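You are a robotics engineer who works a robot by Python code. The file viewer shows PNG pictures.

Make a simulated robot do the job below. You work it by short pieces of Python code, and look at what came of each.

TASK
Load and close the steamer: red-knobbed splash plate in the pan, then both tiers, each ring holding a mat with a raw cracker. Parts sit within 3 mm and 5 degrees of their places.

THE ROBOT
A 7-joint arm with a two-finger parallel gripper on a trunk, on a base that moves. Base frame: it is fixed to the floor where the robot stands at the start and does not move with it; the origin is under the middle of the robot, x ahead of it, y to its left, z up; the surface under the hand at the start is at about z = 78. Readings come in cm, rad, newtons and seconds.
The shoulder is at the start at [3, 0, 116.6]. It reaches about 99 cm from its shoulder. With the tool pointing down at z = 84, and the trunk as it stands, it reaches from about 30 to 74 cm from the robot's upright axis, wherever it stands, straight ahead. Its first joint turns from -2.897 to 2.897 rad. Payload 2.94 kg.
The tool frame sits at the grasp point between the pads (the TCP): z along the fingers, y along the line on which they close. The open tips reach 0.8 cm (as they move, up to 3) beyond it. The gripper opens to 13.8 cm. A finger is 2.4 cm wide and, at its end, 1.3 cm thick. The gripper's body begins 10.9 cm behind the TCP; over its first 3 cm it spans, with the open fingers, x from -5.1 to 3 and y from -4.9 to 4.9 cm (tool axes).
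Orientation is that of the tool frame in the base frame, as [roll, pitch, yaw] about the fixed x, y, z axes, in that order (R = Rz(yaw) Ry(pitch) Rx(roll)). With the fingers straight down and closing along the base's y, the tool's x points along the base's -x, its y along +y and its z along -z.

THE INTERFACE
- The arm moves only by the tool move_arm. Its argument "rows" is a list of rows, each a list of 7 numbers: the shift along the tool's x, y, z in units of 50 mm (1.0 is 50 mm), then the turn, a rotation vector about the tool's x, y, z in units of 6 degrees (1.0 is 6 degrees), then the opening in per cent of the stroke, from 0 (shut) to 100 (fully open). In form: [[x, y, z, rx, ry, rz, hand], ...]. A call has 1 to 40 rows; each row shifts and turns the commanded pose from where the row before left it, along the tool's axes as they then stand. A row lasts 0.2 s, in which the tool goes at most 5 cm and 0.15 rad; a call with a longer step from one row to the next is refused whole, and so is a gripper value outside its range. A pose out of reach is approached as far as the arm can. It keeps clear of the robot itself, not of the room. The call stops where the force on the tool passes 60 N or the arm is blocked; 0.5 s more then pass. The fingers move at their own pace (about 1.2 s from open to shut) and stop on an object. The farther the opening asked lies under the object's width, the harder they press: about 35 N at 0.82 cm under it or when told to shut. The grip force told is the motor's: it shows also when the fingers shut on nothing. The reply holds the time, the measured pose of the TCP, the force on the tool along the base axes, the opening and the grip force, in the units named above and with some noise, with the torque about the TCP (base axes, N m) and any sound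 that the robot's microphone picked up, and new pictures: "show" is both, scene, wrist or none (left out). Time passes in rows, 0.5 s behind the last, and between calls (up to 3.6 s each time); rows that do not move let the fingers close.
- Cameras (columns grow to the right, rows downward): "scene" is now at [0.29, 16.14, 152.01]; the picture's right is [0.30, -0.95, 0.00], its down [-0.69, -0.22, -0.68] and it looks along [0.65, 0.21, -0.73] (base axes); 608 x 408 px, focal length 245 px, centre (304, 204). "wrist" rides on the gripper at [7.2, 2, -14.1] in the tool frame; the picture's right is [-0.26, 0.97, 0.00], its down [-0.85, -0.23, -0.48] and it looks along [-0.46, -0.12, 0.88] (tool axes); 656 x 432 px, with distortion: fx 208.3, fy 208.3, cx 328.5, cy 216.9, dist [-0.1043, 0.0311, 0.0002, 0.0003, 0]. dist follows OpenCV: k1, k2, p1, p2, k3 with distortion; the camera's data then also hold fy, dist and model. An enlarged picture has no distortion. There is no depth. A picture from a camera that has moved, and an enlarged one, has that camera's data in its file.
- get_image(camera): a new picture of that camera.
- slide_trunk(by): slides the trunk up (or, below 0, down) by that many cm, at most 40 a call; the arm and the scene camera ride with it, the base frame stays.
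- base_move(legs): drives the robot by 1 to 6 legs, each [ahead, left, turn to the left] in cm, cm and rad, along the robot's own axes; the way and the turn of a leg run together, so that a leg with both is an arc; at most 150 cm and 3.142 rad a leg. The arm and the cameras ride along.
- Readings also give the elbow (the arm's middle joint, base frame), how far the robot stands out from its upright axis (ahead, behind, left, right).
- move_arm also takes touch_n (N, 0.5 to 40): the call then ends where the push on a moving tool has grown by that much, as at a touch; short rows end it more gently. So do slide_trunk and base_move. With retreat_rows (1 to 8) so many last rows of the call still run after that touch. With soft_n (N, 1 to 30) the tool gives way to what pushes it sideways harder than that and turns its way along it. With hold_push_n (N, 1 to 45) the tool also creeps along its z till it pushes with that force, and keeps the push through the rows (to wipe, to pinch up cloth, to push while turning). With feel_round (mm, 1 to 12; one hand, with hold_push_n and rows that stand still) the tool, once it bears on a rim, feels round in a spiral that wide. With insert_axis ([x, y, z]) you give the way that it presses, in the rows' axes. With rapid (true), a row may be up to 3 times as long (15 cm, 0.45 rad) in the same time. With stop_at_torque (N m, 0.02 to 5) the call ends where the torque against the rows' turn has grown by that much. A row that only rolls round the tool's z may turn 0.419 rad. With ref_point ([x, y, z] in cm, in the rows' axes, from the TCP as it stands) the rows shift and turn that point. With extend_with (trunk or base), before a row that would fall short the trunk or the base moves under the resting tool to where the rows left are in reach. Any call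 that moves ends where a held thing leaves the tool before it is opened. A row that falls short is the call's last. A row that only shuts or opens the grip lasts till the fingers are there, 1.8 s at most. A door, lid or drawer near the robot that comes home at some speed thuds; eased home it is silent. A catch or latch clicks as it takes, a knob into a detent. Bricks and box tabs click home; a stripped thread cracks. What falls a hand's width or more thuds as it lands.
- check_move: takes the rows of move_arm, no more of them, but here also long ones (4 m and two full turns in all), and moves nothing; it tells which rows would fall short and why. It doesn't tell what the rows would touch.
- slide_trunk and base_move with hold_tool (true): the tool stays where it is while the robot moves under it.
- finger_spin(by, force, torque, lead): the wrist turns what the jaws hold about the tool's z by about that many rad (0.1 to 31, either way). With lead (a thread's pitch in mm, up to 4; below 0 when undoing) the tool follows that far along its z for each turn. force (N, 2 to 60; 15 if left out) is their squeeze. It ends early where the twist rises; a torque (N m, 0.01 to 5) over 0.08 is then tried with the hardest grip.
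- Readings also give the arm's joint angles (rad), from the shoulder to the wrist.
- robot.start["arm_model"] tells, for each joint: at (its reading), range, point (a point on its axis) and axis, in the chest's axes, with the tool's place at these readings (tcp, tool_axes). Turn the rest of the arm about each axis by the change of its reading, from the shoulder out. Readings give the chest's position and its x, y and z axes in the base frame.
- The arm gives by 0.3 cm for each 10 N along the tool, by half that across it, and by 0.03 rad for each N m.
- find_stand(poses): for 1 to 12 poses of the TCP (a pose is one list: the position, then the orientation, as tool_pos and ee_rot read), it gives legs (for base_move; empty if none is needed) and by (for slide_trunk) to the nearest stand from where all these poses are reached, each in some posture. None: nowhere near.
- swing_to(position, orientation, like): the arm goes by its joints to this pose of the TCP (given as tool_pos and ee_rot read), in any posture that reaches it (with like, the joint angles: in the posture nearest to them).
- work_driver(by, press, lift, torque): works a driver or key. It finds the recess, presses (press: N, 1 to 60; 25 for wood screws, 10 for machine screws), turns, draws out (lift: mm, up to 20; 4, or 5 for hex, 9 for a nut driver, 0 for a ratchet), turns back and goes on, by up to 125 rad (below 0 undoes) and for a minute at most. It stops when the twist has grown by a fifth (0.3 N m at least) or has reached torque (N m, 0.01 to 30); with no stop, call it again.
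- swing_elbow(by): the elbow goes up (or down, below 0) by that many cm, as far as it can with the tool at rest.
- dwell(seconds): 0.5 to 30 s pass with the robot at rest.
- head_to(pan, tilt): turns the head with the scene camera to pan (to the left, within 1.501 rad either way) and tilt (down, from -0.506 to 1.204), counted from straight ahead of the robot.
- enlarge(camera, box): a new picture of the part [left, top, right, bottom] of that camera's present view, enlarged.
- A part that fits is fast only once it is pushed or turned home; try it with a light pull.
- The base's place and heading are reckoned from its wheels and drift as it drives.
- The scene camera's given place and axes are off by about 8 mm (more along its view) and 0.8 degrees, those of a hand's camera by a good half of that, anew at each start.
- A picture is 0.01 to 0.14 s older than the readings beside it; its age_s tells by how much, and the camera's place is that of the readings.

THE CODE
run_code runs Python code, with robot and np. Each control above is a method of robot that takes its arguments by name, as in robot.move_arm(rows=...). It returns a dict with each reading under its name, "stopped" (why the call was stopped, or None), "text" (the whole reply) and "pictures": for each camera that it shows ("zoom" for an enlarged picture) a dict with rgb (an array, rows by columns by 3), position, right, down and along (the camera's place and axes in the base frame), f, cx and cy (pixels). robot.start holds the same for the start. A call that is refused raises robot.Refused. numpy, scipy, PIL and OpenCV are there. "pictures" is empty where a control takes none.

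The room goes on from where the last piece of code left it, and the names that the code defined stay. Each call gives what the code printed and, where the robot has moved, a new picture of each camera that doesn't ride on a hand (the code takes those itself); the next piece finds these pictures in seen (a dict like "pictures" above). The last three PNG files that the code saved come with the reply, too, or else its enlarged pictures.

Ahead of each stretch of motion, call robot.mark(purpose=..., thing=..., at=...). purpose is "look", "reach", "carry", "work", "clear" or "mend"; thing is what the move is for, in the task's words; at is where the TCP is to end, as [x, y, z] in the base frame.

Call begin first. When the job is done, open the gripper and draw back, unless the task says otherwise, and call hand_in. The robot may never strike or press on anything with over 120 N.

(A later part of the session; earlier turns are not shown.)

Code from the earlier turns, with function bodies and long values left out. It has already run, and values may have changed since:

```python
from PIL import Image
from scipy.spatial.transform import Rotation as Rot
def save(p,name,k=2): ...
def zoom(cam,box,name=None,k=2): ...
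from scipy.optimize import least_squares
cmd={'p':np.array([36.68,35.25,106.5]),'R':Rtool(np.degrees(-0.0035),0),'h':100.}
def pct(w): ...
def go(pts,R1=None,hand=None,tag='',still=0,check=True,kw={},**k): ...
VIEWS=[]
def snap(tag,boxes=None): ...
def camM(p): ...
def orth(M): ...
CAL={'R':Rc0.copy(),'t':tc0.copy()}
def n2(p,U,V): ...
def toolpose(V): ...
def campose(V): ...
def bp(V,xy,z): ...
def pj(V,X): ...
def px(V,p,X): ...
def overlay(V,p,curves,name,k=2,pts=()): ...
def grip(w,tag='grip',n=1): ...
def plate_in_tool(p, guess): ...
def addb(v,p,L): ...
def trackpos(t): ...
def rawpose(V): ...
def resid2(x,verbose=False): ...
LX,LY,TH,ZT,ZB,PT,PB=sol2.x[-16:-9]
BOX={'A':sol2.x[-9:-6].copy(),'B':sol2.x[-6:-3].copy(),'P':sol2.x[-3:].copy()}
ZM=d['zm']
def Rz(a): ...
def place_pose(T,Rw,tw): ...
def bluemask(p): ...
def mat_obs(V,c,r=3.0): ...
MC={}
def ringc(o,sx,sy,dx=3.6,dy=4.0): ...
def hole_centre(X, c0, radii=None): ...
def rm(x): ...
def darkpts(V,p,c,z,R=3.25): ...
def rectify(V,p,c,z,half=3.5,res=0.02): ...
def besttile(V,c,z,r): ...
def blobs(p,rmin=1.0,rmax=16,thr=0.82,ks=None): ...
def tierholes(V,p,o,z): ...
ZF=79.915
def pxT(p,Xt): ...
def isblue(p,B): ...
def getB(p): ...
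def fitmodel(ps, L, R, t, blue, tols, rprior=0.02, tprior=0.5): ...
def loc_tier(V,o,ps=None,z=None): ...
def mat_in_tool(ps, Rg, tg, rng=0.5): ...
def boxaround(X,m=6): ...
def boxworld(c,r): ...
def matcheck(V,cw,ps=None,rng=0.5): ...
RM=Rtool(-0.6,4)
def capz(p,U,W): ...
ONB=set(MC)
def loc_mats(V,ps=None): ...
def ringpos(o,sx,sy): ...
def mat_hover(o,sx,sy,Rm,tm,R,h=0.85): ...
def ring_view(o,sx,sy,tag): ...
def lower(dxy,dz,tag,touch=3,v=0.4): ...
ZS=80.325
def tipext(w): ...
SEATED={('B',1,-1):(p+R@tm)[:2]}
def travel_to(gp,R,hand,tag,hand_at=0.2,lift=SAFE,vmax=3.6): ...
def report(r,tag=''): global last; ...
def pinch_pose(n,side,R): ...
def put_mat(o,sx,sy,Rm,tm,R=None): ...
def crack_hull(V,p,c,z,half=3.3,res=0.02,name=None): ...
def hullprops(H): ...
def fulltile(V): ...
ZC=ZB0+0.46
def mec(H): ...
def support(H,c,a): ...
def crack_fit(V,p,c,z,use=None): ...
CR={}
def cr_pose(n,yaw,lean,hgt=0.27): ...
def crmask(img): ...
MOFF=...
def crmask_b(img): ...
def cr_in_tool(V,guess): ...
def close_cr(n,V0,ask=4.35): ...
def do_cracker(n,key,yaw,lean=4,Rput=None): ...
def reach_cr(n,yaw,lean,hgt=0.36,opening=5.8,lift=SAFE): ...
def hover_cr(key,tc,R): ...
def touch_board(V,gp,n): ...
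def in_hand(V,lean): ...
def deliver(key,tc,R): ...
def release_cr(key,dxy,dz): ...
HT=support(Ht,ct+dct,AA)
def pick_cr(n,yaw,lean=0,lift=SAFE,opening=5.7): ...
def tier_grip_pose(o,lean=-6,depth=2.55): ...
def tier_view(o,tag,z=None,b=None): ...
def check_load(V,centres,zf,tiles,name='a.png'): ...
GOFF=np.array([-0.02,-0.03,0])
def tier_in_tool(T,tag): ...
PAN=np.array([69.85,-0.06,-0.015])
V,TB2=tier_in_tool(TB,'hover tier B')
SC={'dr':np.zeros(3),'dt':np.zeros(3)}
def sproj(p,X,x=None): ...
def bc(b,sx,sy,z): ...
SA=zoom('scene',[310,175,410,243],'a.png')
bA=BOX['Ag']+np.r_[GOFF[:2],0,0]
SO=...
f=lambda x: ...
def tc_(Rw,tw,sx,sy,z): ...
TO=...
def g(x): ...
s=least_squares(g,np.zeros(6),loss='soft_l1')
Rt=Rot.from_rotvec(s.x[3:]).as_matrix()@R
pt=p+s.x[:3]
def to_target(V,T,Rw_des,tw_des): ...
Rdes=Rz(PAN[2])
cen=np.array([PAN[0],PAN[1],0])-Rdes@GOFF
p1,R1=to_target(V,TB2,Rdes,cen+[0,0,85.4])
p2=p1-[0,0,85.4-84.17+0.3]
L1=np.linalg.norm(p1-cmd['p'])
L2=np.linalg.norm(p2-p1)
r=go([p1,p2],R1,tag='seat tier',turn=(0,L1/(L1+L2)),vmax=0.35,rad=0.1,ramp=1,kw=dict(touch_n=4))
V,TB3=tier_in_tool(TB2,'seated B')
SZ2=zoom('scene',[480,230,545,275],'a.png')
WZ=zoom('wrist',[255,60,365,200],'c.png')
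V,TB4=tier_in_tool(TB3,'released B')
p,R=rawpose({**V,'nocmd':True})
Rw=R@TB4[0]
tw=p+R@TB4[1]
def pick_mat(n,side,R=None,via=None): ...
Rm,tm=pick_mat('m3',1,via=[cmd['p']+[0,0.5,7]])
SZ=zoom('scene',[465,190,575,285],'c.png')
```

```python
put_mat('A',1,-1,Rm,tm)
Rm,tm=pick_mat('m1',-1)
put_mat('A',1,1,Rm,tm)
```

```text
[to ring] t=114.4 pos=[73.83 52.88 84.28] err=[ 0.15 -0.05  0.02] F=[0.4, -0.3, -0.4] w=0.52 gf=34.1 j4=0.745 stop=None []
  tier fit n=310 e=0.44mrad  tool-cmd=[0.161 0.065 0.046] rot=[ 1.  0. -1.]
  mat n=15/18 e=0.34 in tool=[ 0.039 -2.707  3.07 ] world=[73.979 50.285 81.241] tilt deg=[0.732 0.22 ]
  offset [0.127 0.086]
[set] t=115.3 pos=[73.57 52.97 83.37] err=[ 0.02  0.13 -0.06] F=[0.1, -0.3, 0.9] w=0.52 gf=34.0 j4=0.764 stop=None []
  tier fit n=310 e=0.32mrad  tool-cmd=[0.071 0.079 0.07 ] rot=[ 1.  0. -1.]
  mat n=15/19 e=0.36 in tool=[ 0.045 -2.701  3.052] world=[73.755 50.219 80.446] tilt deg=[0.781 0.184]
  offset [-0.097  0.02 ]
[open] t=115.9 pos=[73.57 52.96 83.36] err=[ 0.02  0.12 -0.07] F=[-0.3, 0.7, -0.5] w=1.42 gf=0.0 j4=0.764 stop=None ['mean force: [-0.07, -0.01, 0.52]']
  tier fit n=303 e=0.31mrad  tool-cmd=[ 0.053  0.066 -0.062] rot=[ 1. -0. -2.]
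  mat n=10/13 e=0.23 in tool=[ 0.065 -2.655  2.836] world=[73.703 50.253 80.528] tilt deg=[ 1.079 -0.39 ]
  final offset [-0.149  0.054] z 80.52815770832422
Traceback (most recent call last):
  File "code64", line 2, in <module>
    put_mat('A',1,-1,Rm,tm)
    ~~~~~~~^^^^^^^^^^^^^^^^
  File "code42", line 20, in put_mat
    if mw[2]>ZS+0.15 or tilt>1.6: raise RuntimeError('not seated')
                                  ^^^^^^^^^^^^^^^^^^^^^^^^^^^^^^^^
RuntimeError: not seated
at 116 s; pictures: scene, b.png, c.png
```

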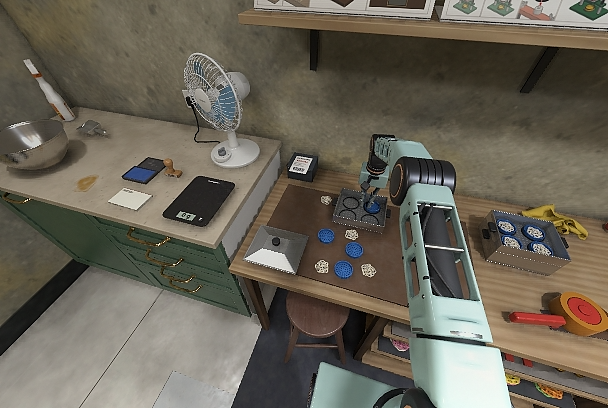

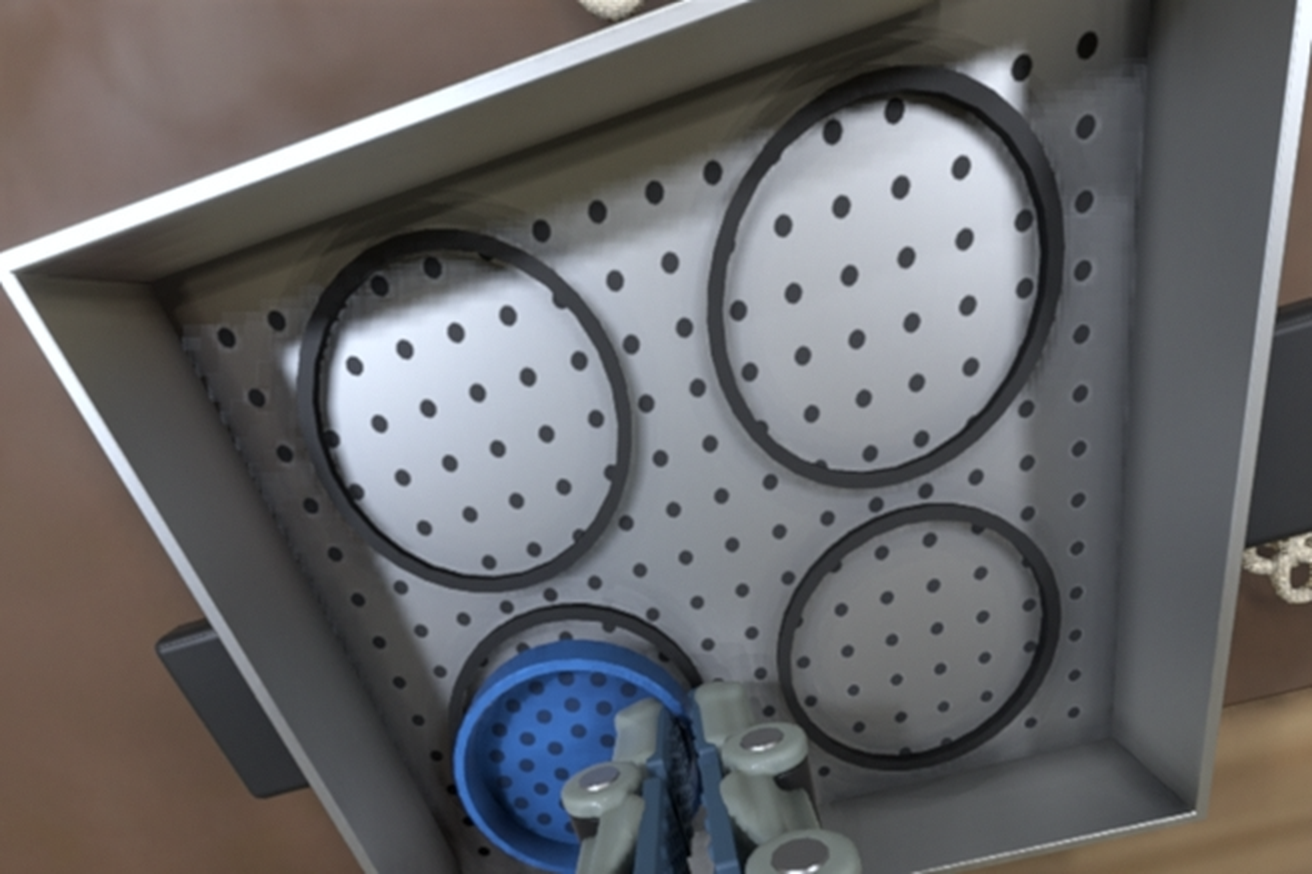

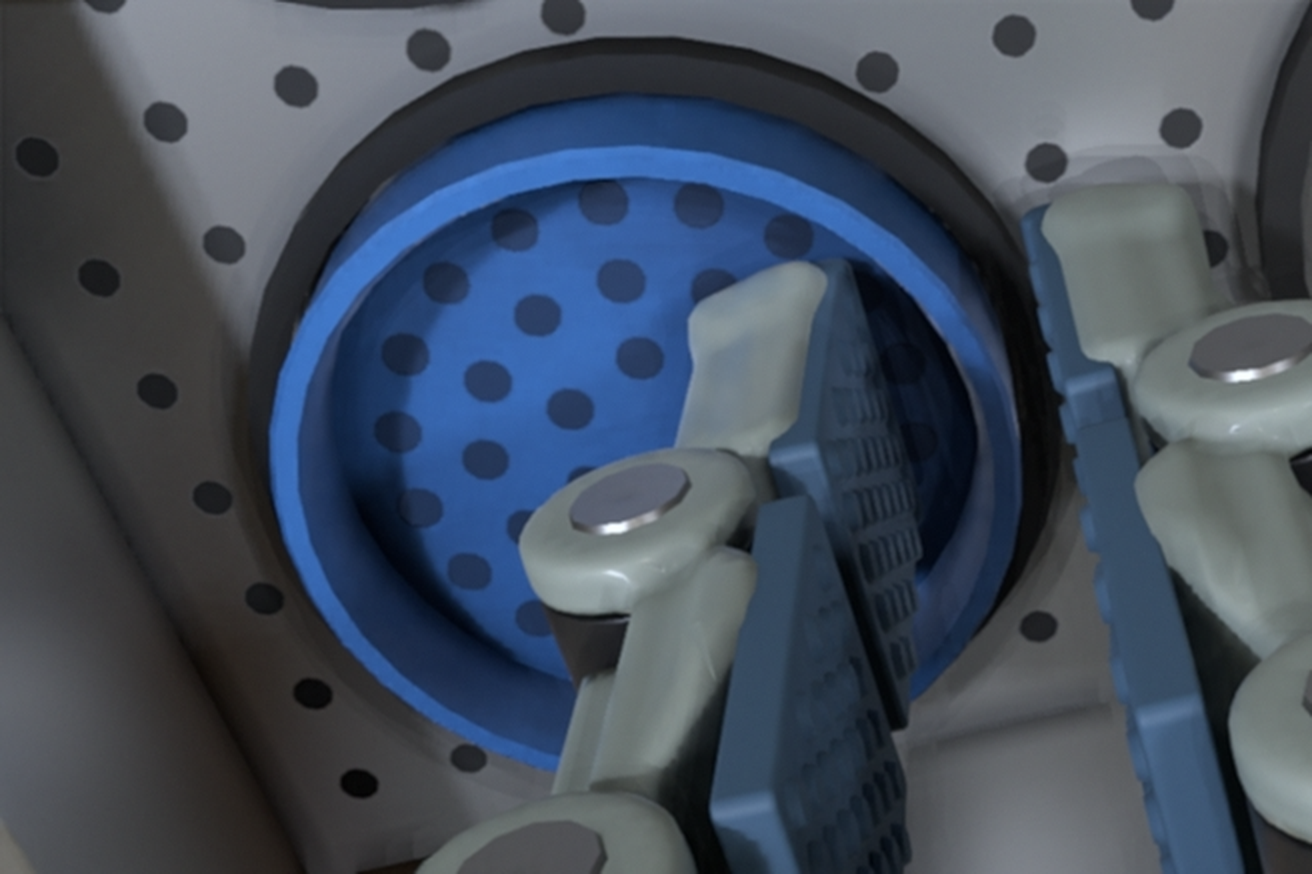

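```python
def recheck(V,o,skip):
    for key in list(SEATED):
        if key[0]==o and key!=skip:
            t=besttile({**V,'tiles':V['tiles'][1:]},ringpos(*key),ZS,2.3)
            if t is None: continue
            try:
                p,Rt=toolpose(V);Rm,tm,n,e,nx=mat_in_tool([t],Rt.T,Rt.T@(np.r_[ringpos(*key),ZS]-p),0.25);w=p+Rt@tm
                if n>=20: MOFF[key]=w[:2]-ringpos(*key);print('  recheck',key,n,'offset',MOFF[key],'z %.2f'%w[2],'tilt',np.degrees((Rt@Rm)[:2,2]))
            except Exception as ex: pass
def put_mat(o,sx,sy,Rm,tm,R=None):
    R=RM if R is None else R
    c=ringpos(o,sx,sy);hp=np.r_[c,ZS+0.8]-R@tm
    robot.mark(purpose='carry',thing='mat',at=[float(x) for x in hp-[0,0,.8]])
    p0=cmd['p'];r=go([p0+[0,0,7],np.r_[hp[:2],p0[2]+7],hp],R,tag='to ring',rad=3,vmax=3.4,turn=(0.15,0.85))
    assert not r['stopped']
    V=ring_view(o,sx,sy,'hover');recheck(V,o,(o,sx,sy));p,Rt=toolpose(V);Rm,tm2=matcheck(V,p+Rt@tm,rng=0.25);tm=(tm+tm2)/2;mw=p+Rt@tm;print('  offset',mw[:2]-c)
    save(V['tiles'][1],'b.png')
    if np.abs(mw[:2]-c).max()>0.35: raise RuntimeError('off')
    r=lower(0.8*(c-mw[:2]),mw[2]-(ZS+0.06),'set')
    V=ring_view(o,sx,sy,'set');p,Rt=toolpose(V);Rm,tm2=matcheck(V,p+Rt@tm,rng=0.25);mw=p+Rt@tm;print('  offset',mw[:2]-c,'z %.2f'%mw[2])
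    if mw[2]>ZS+0.25: save(V['tiles'][0],'c.png');raise RuntimeError('high')
    robot.mark(purpose='clear',thing='mat',at=[float(cmd['p'][0]),float(cmd['p'][1]),89.0])
    grip(1.4,'open')
    V=ring_view(o,sx,sy,'open');p,Rt=toolpose(V);Rm,tm=matcheck(V,np.r_[c,ZS],rng=0.25);mw=p+Rt@tm;oc,_=campose(V);mz=oc+(mw-oc)*(ZS-oc[2])/(mw[2]-oc[2]);print('  final offset',mz[:2]-c,'z',mw[2])
    save(V['tiles'][0],'c.png');SEATED[(o,sx,sy)]=mz[:2];MOFF[(o,sx,sy)]=mz[:2]-c
    tilt=np.degrees(np.linalg.norm((Rt@Rm)[:2,2]))
    if mw[2]>ZS+0.25 or tilt>1.8: raise RuntimeError('not seated')
Rm,tm=pick_mat('m1',-1)
put_mat('A',1,1,Rm,tm)
Vc1=VIEWS[-1];C1=zoom('wrist',boxworld([*CR['c1'][0],ZC],3.6),'a.png')
```

```text
[to m1] t=118.7 pos=[54.92 62.24 82.2 ] err=[ 0.07  0.18 -0.31] F=[0.1, 0.2, -0.8] w=1.49 gf=0.0 j4=1.635 stop=None []
  mat n=16/21 e=0.35 in tool=[0.194 2.458 3.103] world=[54.99  64.658 79.237] tilt deg=[-0.022  0.502]
  pinch error [-0.172 -0.27   0.149]
[pinch] t=119.5 pos=[54.89 62.35 82.31] err=[ 0.04  0.29 -0.2 ] F=[-0.4, 0.3, 0.5] w=0.5 gf=33.5 j4=1.639 stop=None ['mean force: [-0.04, -0.04, -0.22]']
  mat n=21/23 e=0.41 in tool=[0.066 2.679 3.019] world=[55.076 64.911 79.346] tilt deg=[0.421 0.254]
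[to ring] t=122.4 pos=[73.76 56.16 84.29] err=[-0.01  0.04  0.15] F=[-0.5, 0.0, 0.0] w=0.5 gf=33.2 j4=0.686 stop=None []
  tier fit n=259 e=0.36mrad  tool-cmd=[-0.022  0.106  0.13 ] rot=[ 0. -1. -2.]
  recheck ('A', 1, -1) 33 offset [-0.055 -0.009] z 80.34 tilt [ 0.212 -0.019]
  mat n=19/20 e=0.24 in tool=[0.076 2.682 3.004] world=[73.922 58.91  81.27 ] tilt deg=[0.403 0.078]
  offset [-0.019  0.109]
[set] t=124.0 pos=[73.89 56.05 83.39] err=[0.1  0.02 0.13] F=[-0.5, -0.7, 0.8] w=0.5 gf=33.8 j4=0.67 stop=stopped in row 4: the force on the tool changed by as much a []
  tier fit n=260 e=0.34mrad  tool-cmd=[0.074 0.035 0.028] rot=[ 0. -1. -2.]
  mat n=19/20 e=0.25 in tool=[0.082 2.682 2.99 ] world=[74.027 58.751 80.431] tilt deg=[0.511 0.069]
  offset [ 0.092 -0.05 ] z 80.41
[open] t=124.6 pos=[73.89 56.05 83.38] err=[ 0.1   0.02 -0.01] F=[-0.7, 0.1, 0.2] w=1.38 gf=0.2 j4=0.67 stop=None ['mean force: [0.42, 0.18, -0.13]']
  tier fit n=263 e=0.34mrad  tool-cmd=[0.071 0.035 0.024] rot=[ 0. -1. -2.]
  mat n=15/17 e=0.21 in tool=[0.084 2.678 3.006] world=[74.023 58.747 80.411] tilt deg=[0.35  0.429]
  final offset [ 0.121 -0.046] z 80.41071922261122
at 125 s; pictures: scene, b.png, c.png, a.png
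```

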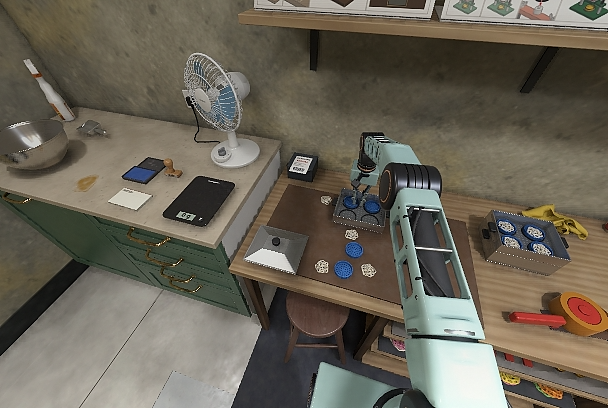

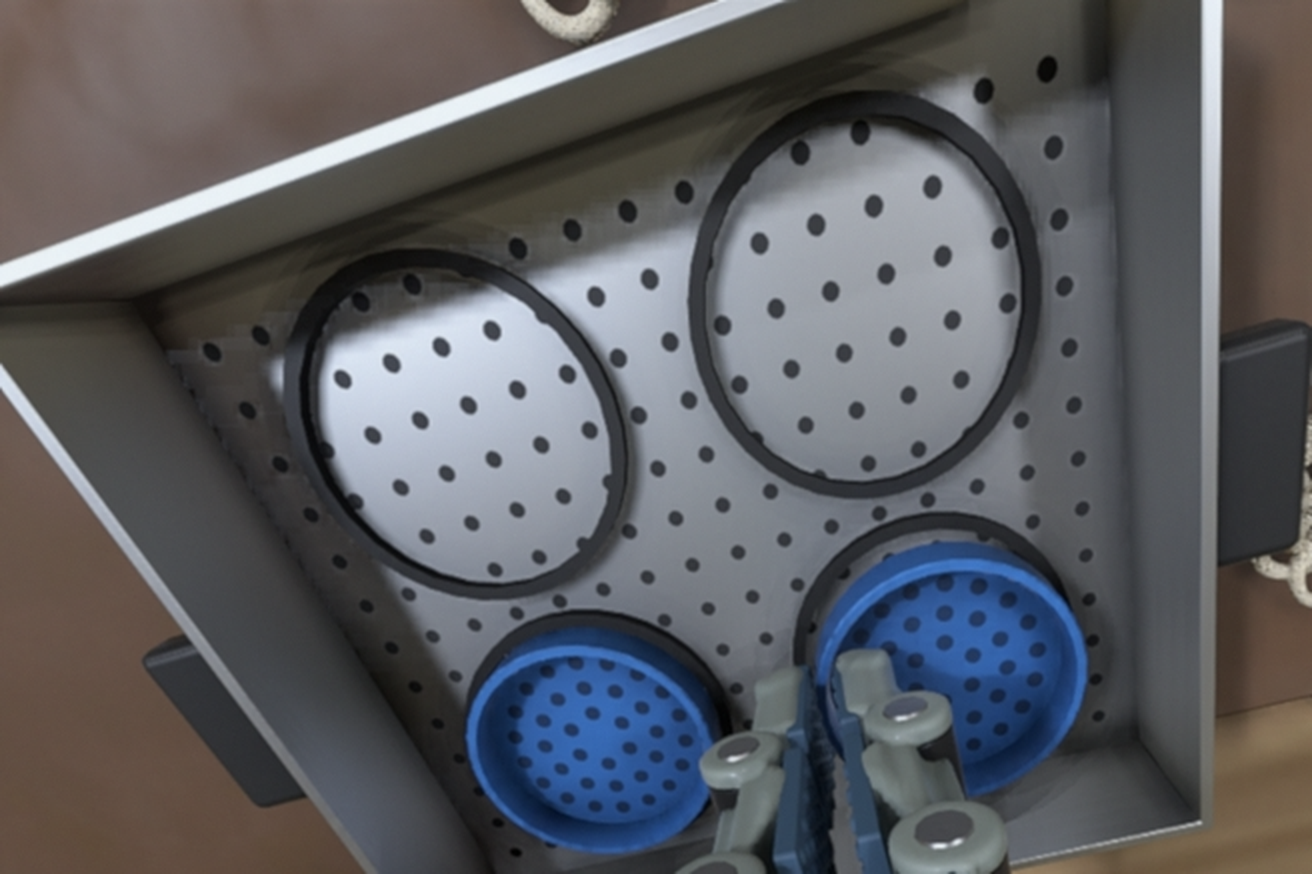

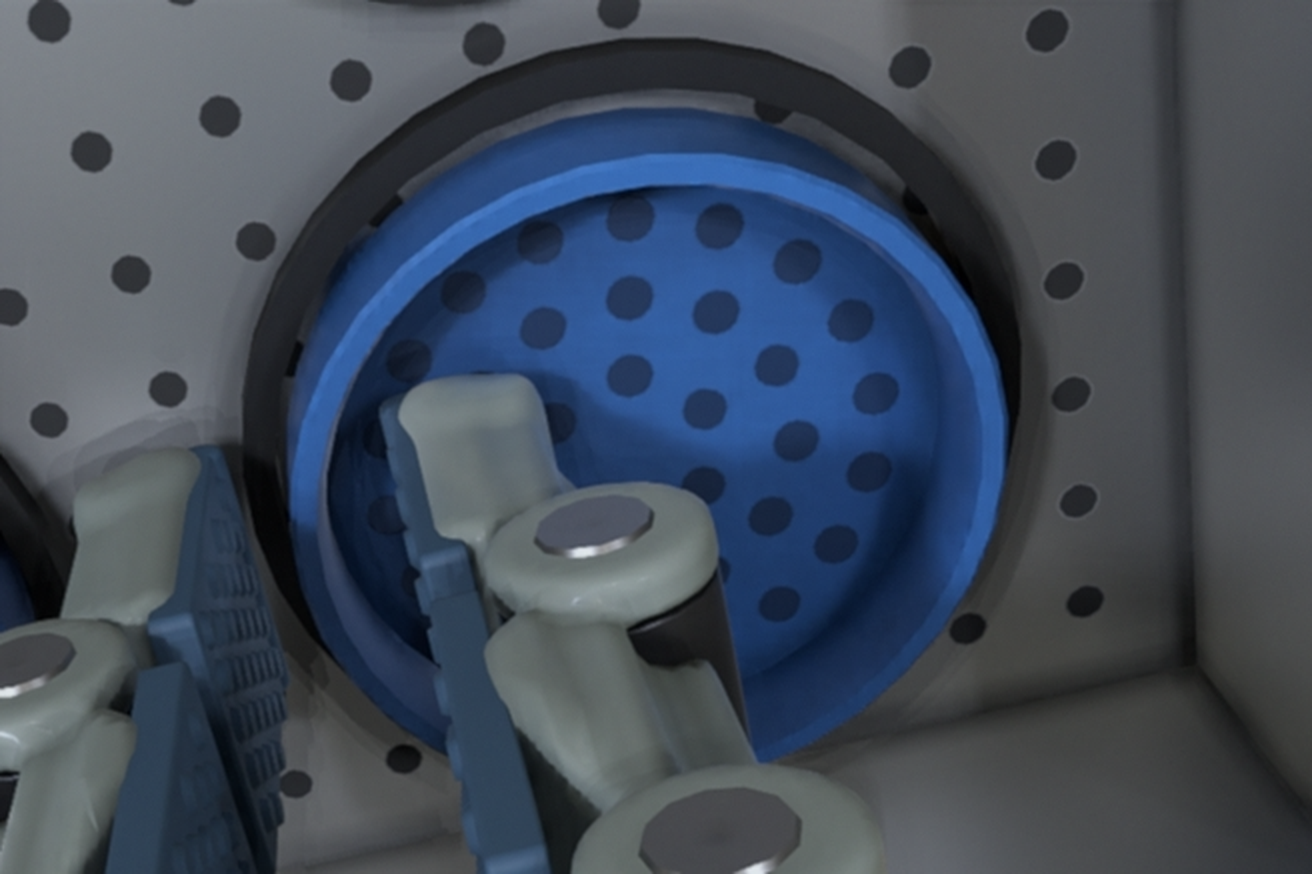

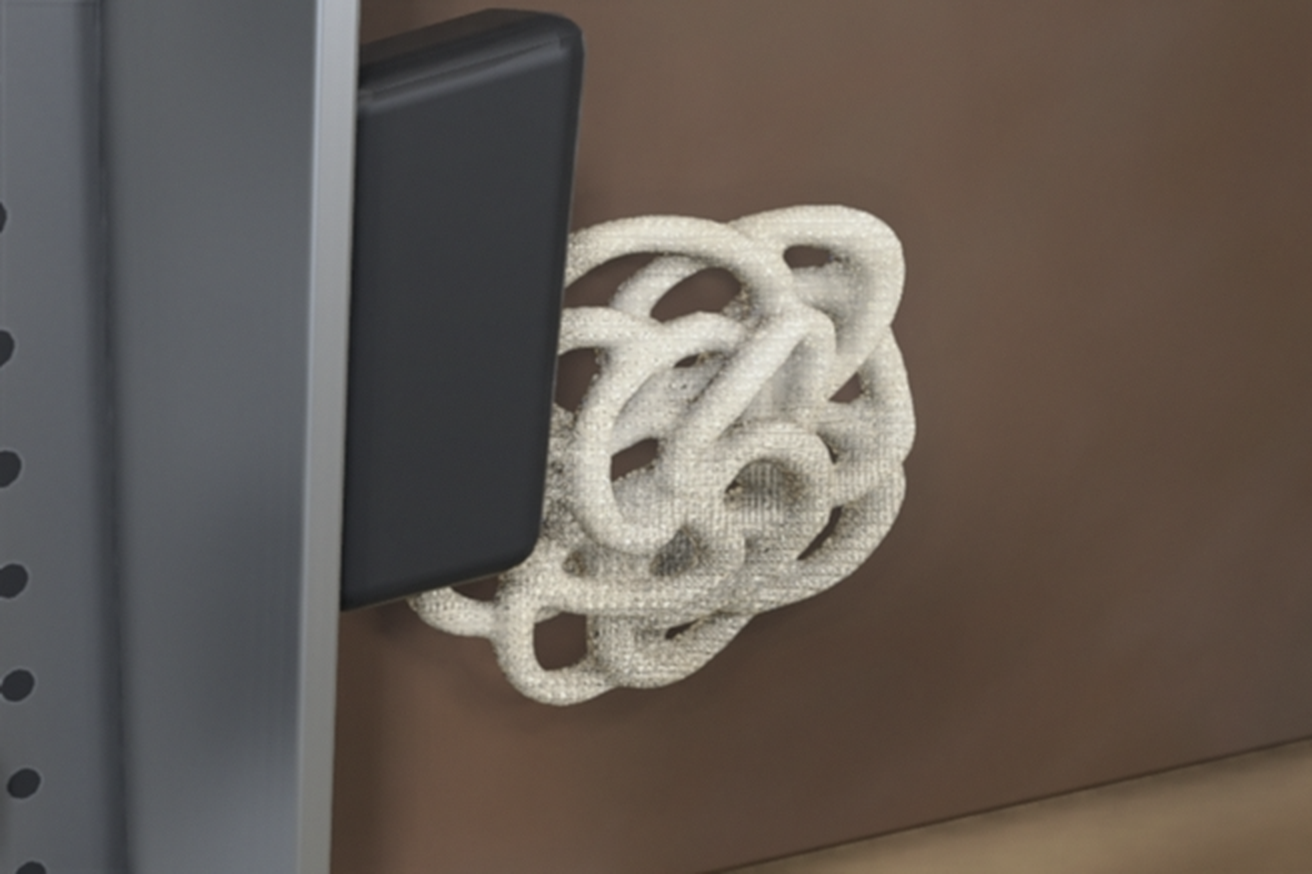

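```python
Vc1['tiles'].append(C1)
Rm,tm=pick_mat('m2',1)
put_mat('A',-1,-1,Rm,tm)
Rm,tm=pick_mat('m8',-1)
put_mat('A',-1,1,Rm,tm)
```

```text
[to m2] t=127.5 pos=[51.62 57.04 82.41] err=[-0.21  0.33 -0.1 ] F=[-1.5, -0.4, 0.9] w=1.51 gf=0.0 j4=1.841 stop=None []
  mat n=14/19 e=0.23 in tool=[-0.002 -2.969  3.118] world=[51.906 53.966 79.296] tilt deg=[0.953 0.057]
  pinch error [ 0.025 -0.239  0.149]
[pinch] t=128.2 pos=[51.63 57.03 82.4 ] err=[-0.2   0.32 -0.11] F=[0.9, -0.4, 0.6] w=0.53 gf=33.2 j4=1.841 stop=None ['mean force: [-0.18, 0.21, 0.2]']
  mat n=14/16 e=0.28 in tool=[ 0.075 -2.722  3.069] world=[51.833 54.208 79.335] tilt deg=[0.712 0.164]
[to ring] t=130.6 pos=[66.28 53.18 84.01] err=[-0.06  0.18 -0.18] F=[0.5, 0.9, -0.3] w=0.53 gf=33.5 j4=1.272 stop=None []
  tier fit n=121 e=0.27mrad  tool-cmd=[-0.066  0.269 -0.114] rot=[-2. -5. -1.]
  recheck ('A', 1, 1) 25 offset [ 0.122 -0.046] z 80.32 tilt [0.017 0.083]
  mat n=14/17 e=0.22 in tool=[ 0.087 -2.716  3.045] world=[66.385 50.55  81.04 ] tilt deg=[0.652 0.087]
  offset [-0.06   0.266]
[set] t=131.3 pos=[66.41 52.99 83.56] err=[0.02 0.2  0.01] F=[-1.5, -0.7, -0.1] w=0.53 gf=33.8 j4=1.26 stop=None []
  tier fit n=120 e=0.28mrad  tool-cmd=[ 0.022  0.257 -0.022] rot=[-2. -3. -4.]
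  mat n=14/17 e=0.23 in tool=[ 0.087 -2.716  3.042] world=[66.509 50.325 80.492] tilt deg=[0.68  0.037]
  offset [0.063 0.041] z 80.48
[open] t=131.9 pos=[66.43 53.01 83.57] err=[0.04 0.22 0.02] F=[0.3, 0.2, -0.9] w=1.4 gf=0.0 j4=1.262 stop=None ['mean force: [-0.32, -0.66, -0.04]']
  tier fit n=115 e=0.26mrad  tool-cmd=[ 0.038  0.274 -0.012] rot=[-3. -4. -4.]
  mat n=12/15 e=0.41 in tool=[ 0.108 -2.731  3.159] world=[66.515 50.325 80.386] tilt deg=[0.327 0.051]
  final offset [0.093 0.028] z 80.38576586622361
[to m8] t=134.8 pos=[43.06 53.51 82.41] err=[-0.19  0.06 -0.1 ] F=[-0.5, -0.5, -0.5] w=1.51 gf=0.1 j4=2.166 stop=None []
  mat n=15/18 e=0.30 in tool=[0.08  2.688 3.099] world=[43.365 56.177 79.323] tilt deg=[0.766 0.371]
  pinch error [-0.057 -0.041  0.161]
[pinch] t=135.5 pos=[43.05 53.53 82.4 ] err=[-0.2   0.08 -0.11] F=[0.1, -0.2, -0.8] w=0.51 gf=33.4 j4=2.166 stop=None ['mean force: [0.0, -0.09, 0.0]']
  mat n=20/23 e=0.36 in tool=[0.033 2.715 3.142] world=[43.41  56.212 79.278] tilt deg=[ 0.384 -0.209]
[to ring] t=138.5 pos=[66.38 56.23 84.12] err=[ 0.05  0.06 -0.14] F=[0.6, -0.1, -0.8] w=0.51 gf=33.6 j4=1.223 stop=None []
  tier fit n=77 e=0.34mrad  tool-cmd=[ 0.06   0.093 -0.07 ] rot=[-3. -3. -3.]
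  recheck ('A', -1, -1) 33 offset [0.081 0.03 ] z 80.34 tilt [0.302 0.03 ]
  mat n=18/21 e=0.23 in tool=[0.04  2.718 3.12 ] world=[66.615 58.967 81.069] tilt deg=[ 0.684 -0.331]
  offset [0.073 0.085]
[set] t=139.7 pos=[66.45 56.37 83.58] err=[ 0.18  0.27 -0.01] F=[-0.8, 0.2, 0.6] w=0.51 gf=34.0 j4=1.222 stop=stopped in row 2: the force on the tool changed by as much a []
  tier fit n=69 e=0.32mrad  tool-cmd=[0.089 0.114 0.079] rot=[-2. -3. -1.]
  mat n=18/20 e=0.25 in tool=[0.037 2.735 3.064] world=[66.583 58.94  80.595] tilt deg=[ 0.501 -1.507]
  offset [0.04  0.041] z 80.53
[open] t=140.3 pos=[66.45 56.37 83.57] err=[ 0.18  0.27 -0.01] F=[-0.6, -0.8, -0.3] w=1.4 gf=0.0 j4=1.223 stop=None ['mean force: [0.1, 0.0, 0.01]']
  tier fit n=81 e=0.32mrad  tool-cmd=[0.089 0.115 0.075] rot=[-2. -3. -1.]
  mat n=17/19 e=0.41 in tool=[0.056 2.699 3.249] world=[66.575 58.904 80.406] tilt deg=[0.78  0.048]
  final offset [0.07 0.03] z 80.40600570298268
at 140 s; pictures: scene, a.png, b.png, c.png
```

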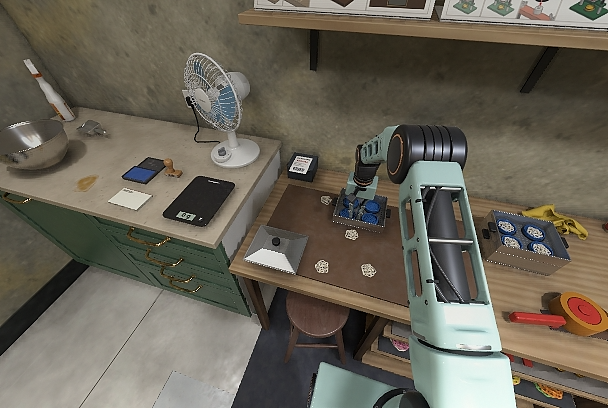

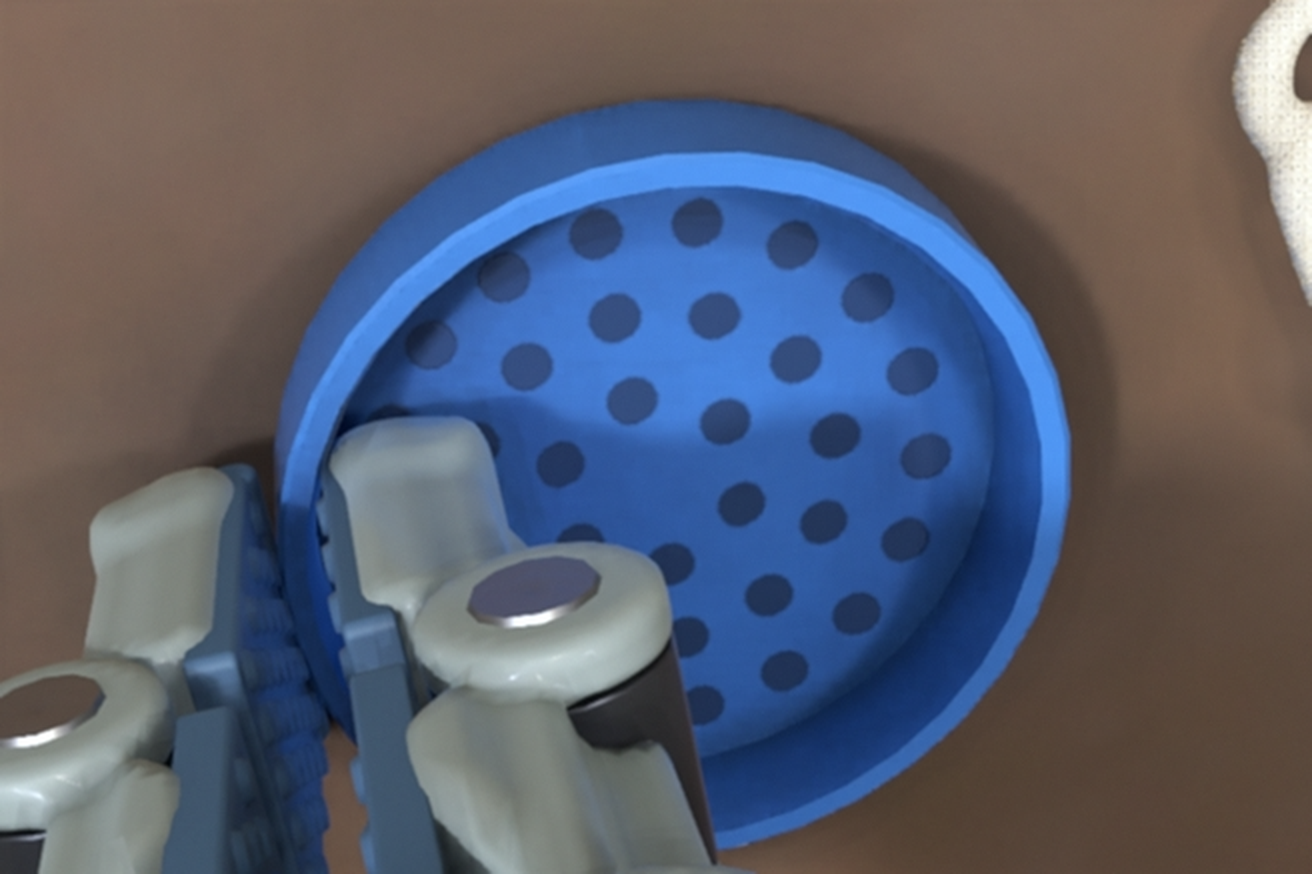

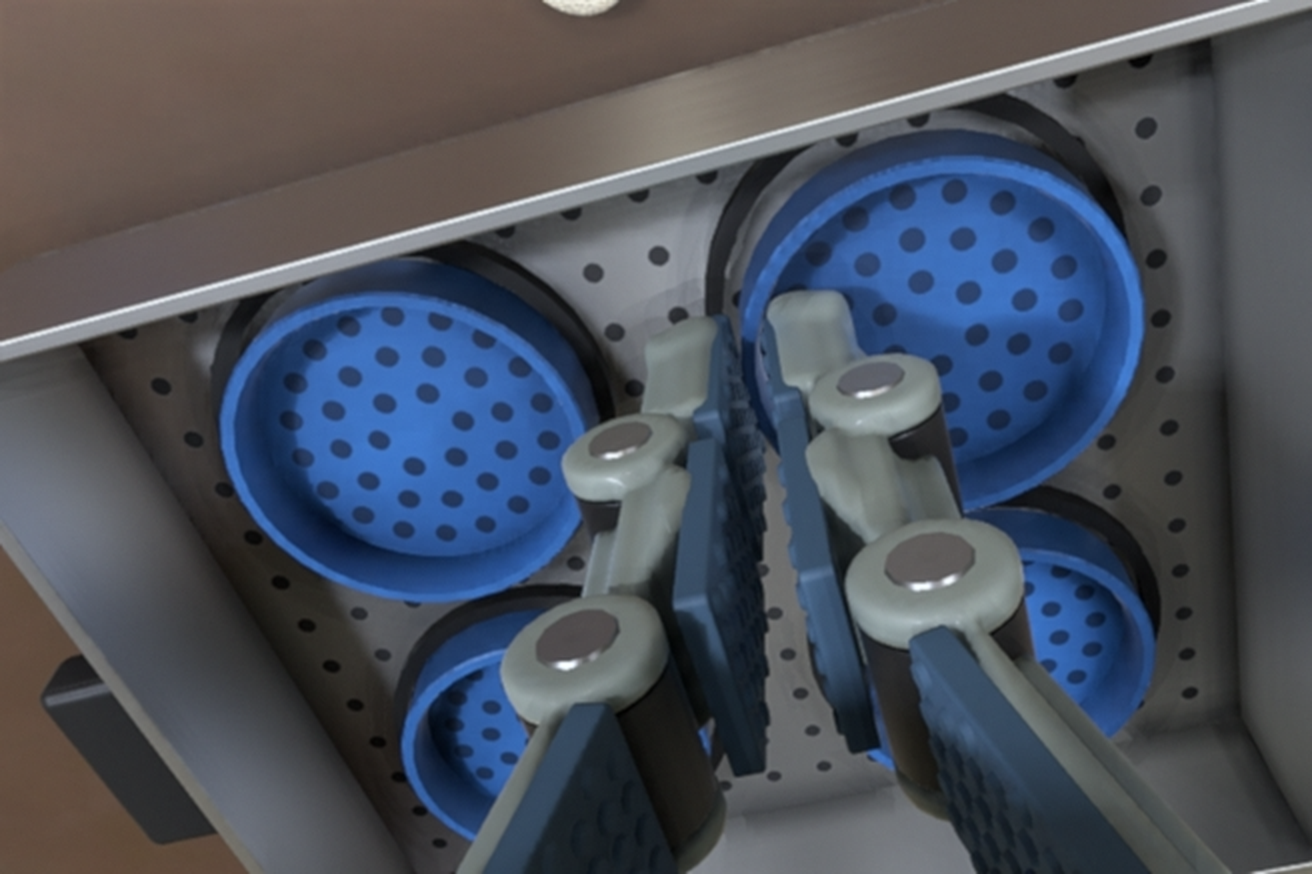

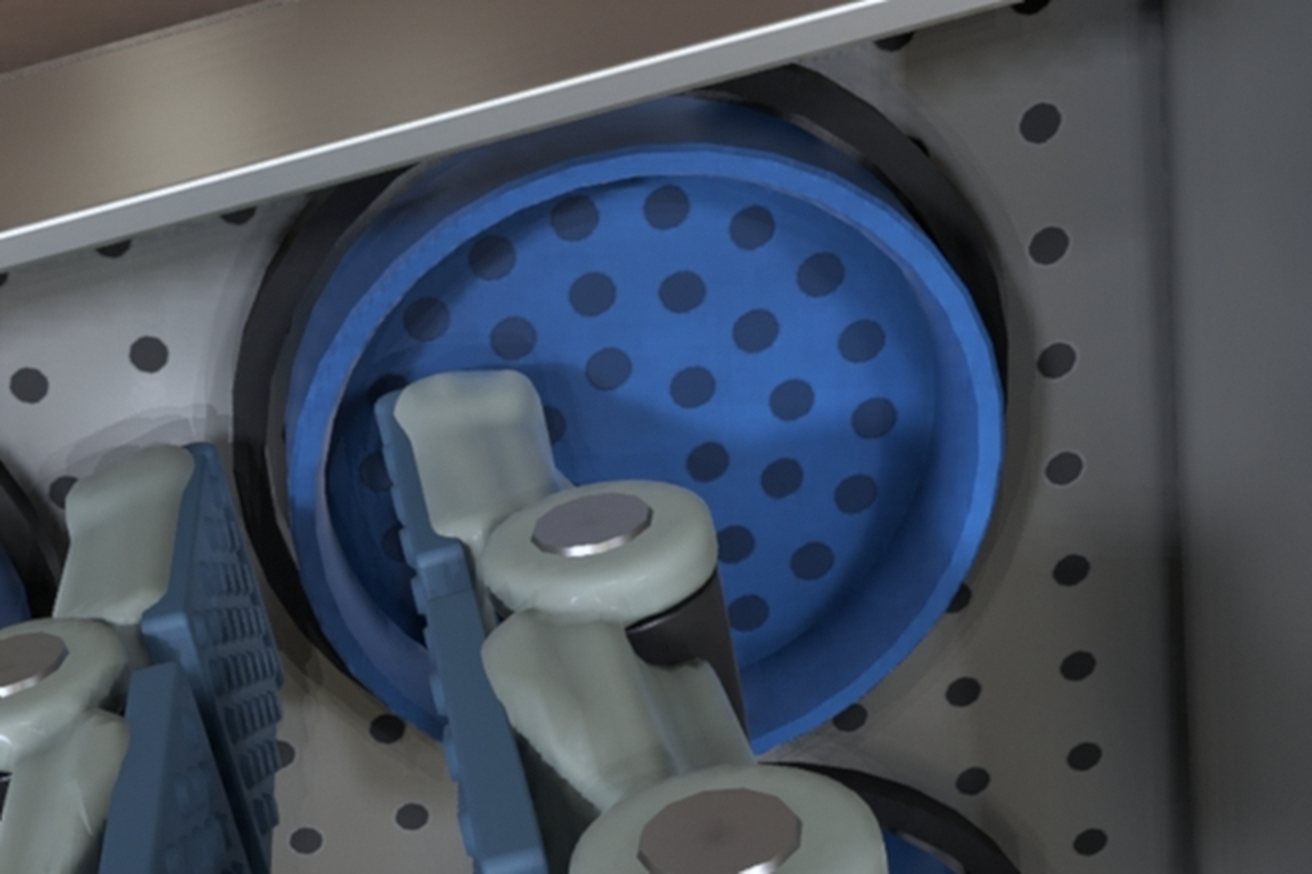

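```python
def sceneV(p):
    M=orth(camM(p));R=M@Rot.from_rotvec(SC['dr']).as_matrix();o=np.array(p['position'])+M@SC['dt'];Rt=R@CAL['R'].T
    return {'fit':(o-Rt@CAL['t'],Rt),'tiles':[p]}
p_=zoom('scene',[305,180,370,225],'a.png');Vs=sceneV(p_)
c,k,e,dr,img=crack_fit(Vs,p_,CR['c1'][0],ZC);print('scene',c,2*k,e,dr,'before',CR['c1'])
img2=rectify(Vc1,C1,c,ZC,3.3);Image.fromarray(np.hstack([img,img2])).resize((1320,660)).save('b.png')
h=np.roll(HT,k);w=h+np.roll(h,90);print([(int(2*i-90),float(round(w[i%180],2))) for i in range(60,90,2)])
print('handle',bp(Vc1,n2(C1,583,40),82.95),bp(Vc1,n2(C1,538,560),82.95),'wall',bc(BOX['Ag'],1,1,ZT),bc(BOX['Ag'],-1,1,ZT))
for n in('c2','c3','c4'):
    q=zoom('scene',[*(px(sceneV(seen['scene']),seen['scene'],[*CR[n][0],ZC])[0]-[30,20]),*(px(sceneV(seen['scene']),seen['scene'],[*CR[n][0],ZC])[0]+[30,20])])
    print(n,CR[n],crack_fit(sceneV(q),q,CR[n][0],ZC)[:4])
```

```text
scene [73.479 69.106] 186 0.0606540013926862 0.038490546426706615 before (array([73.476, 68.857]), 161)
[(30, 4.67), (34, 4.69), (38, 4.7), (42, 4.7), (46, 4.7), (50, 4.76), (54, 4.8), (58, 4.84), (62, 4.86), (66, 4.87), (70, 4.86), (74, 4.84), (78, 4.8), (82, 4.76), (86, 4.8)]
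handle [[68.568 65.833 82.95 ]] [[72.292 65.826 82.95 ]] wall [78.237 63.917 83.548] [62.37  64.091 83.548]
c2 (array([58.663, 55.879]), 53) (array([58.7, 55.9]), 54, np.float64(0.06123453410905072), np.float64(0.028679659294030945))
c3 (array([42.595, 63.146]), 0) (array([42.58 , 63.136]), 179, np.float64(0.028982829190181077), np.float64(-0.001985972115229711))
c4 (array([45.748, 48.207]), 22) (array([45.772, 48.197]), 22, np.float64(0.048351773443650437), np.float64(0.012438612403981822))
at 140 s; pictures: a.png, b.png
```

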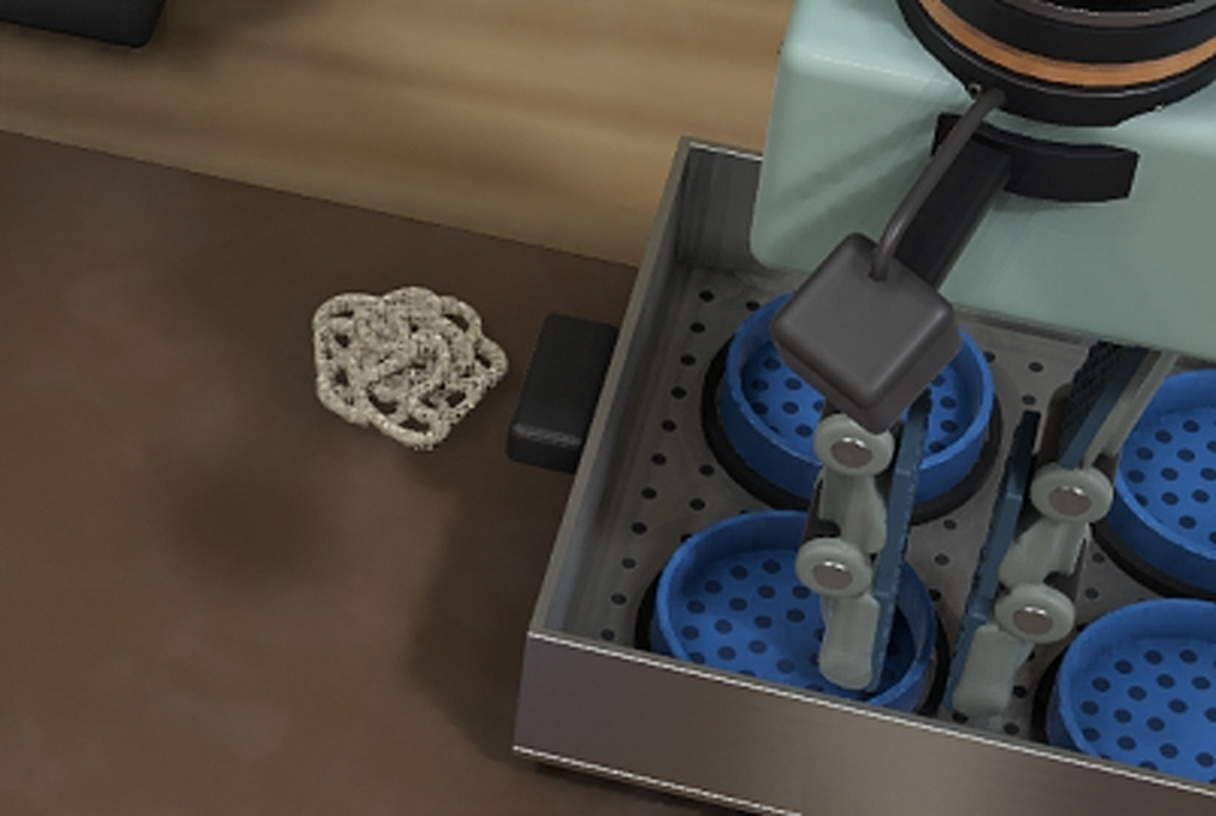

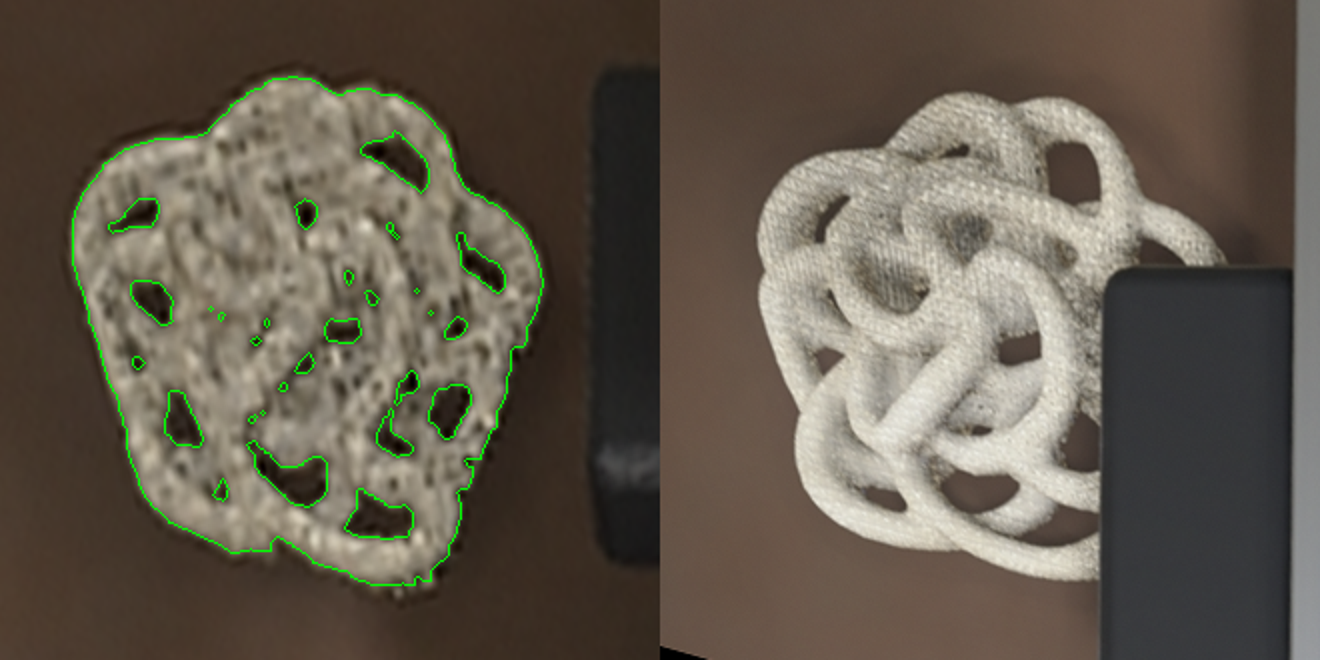

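```python
CR['c1']=(c,k)
gp,RC,w=cr_pose('c1',46,11,0.08+1.2*np.sin(np.radians(11)))
hx=np.r_[RC[:2,0]/np.linalg.norm(RC[:2,0]),0];gp=gp-0.55*hx;print(gp,w)
robot.mark(purpose='reach',thing='raw cracker',at=[float(x) for x in gp])
p0=cmd['p']
r=go([np.r_[p0[:2],89.4],np.r_[gp[:2],89.4],gp+[0,0,0.9]],RC,pct(5.55),tag='to c1',turn=(0.2,0.72),hand_at=0.24,rad=2,vmax=2.6)
V=snap('pre c1',[boxworld([*CR['c1'][0],ZC],3.6),boxworld([*BOX['Ag'][:2]+[-1,4],ZF],7)]);save(V['full'],'a.png');save(V['tiles'][1],'c.png')
loc_tier(V,'A',V['tiles'][1:]);print(rawpose(V)[0]-V['cp'])
c,k,e,dr,img=crack_fit(V,V['tiles'][0],CR['c1'][0],ZC);print(c,2*k,e,dr)
q=zoom('scene',[295,165,375,230],'b.png')
```

```text
[73.486 69.126 82.051] 4.701628920734098
[to c1] t=144.0 pos=[73.67 69.18 83.03] err=[0.18 0.05 0.08] F=[-1.3, 0.3, -0.6] w=5.5 gf=0.1 j4=0.536 stop=None []
  tier fit n=43 e=0.38mrad  tool-cmd=[0.052 0.098 0.161] rot=[ 0.  2. -3.]
[0.111 0.058 0.033]
[73.38  69.123] 184 0.049833548284290305 0.03335944211241221
at 144 s; pictures: scene, a.png, c.png, b.png
```

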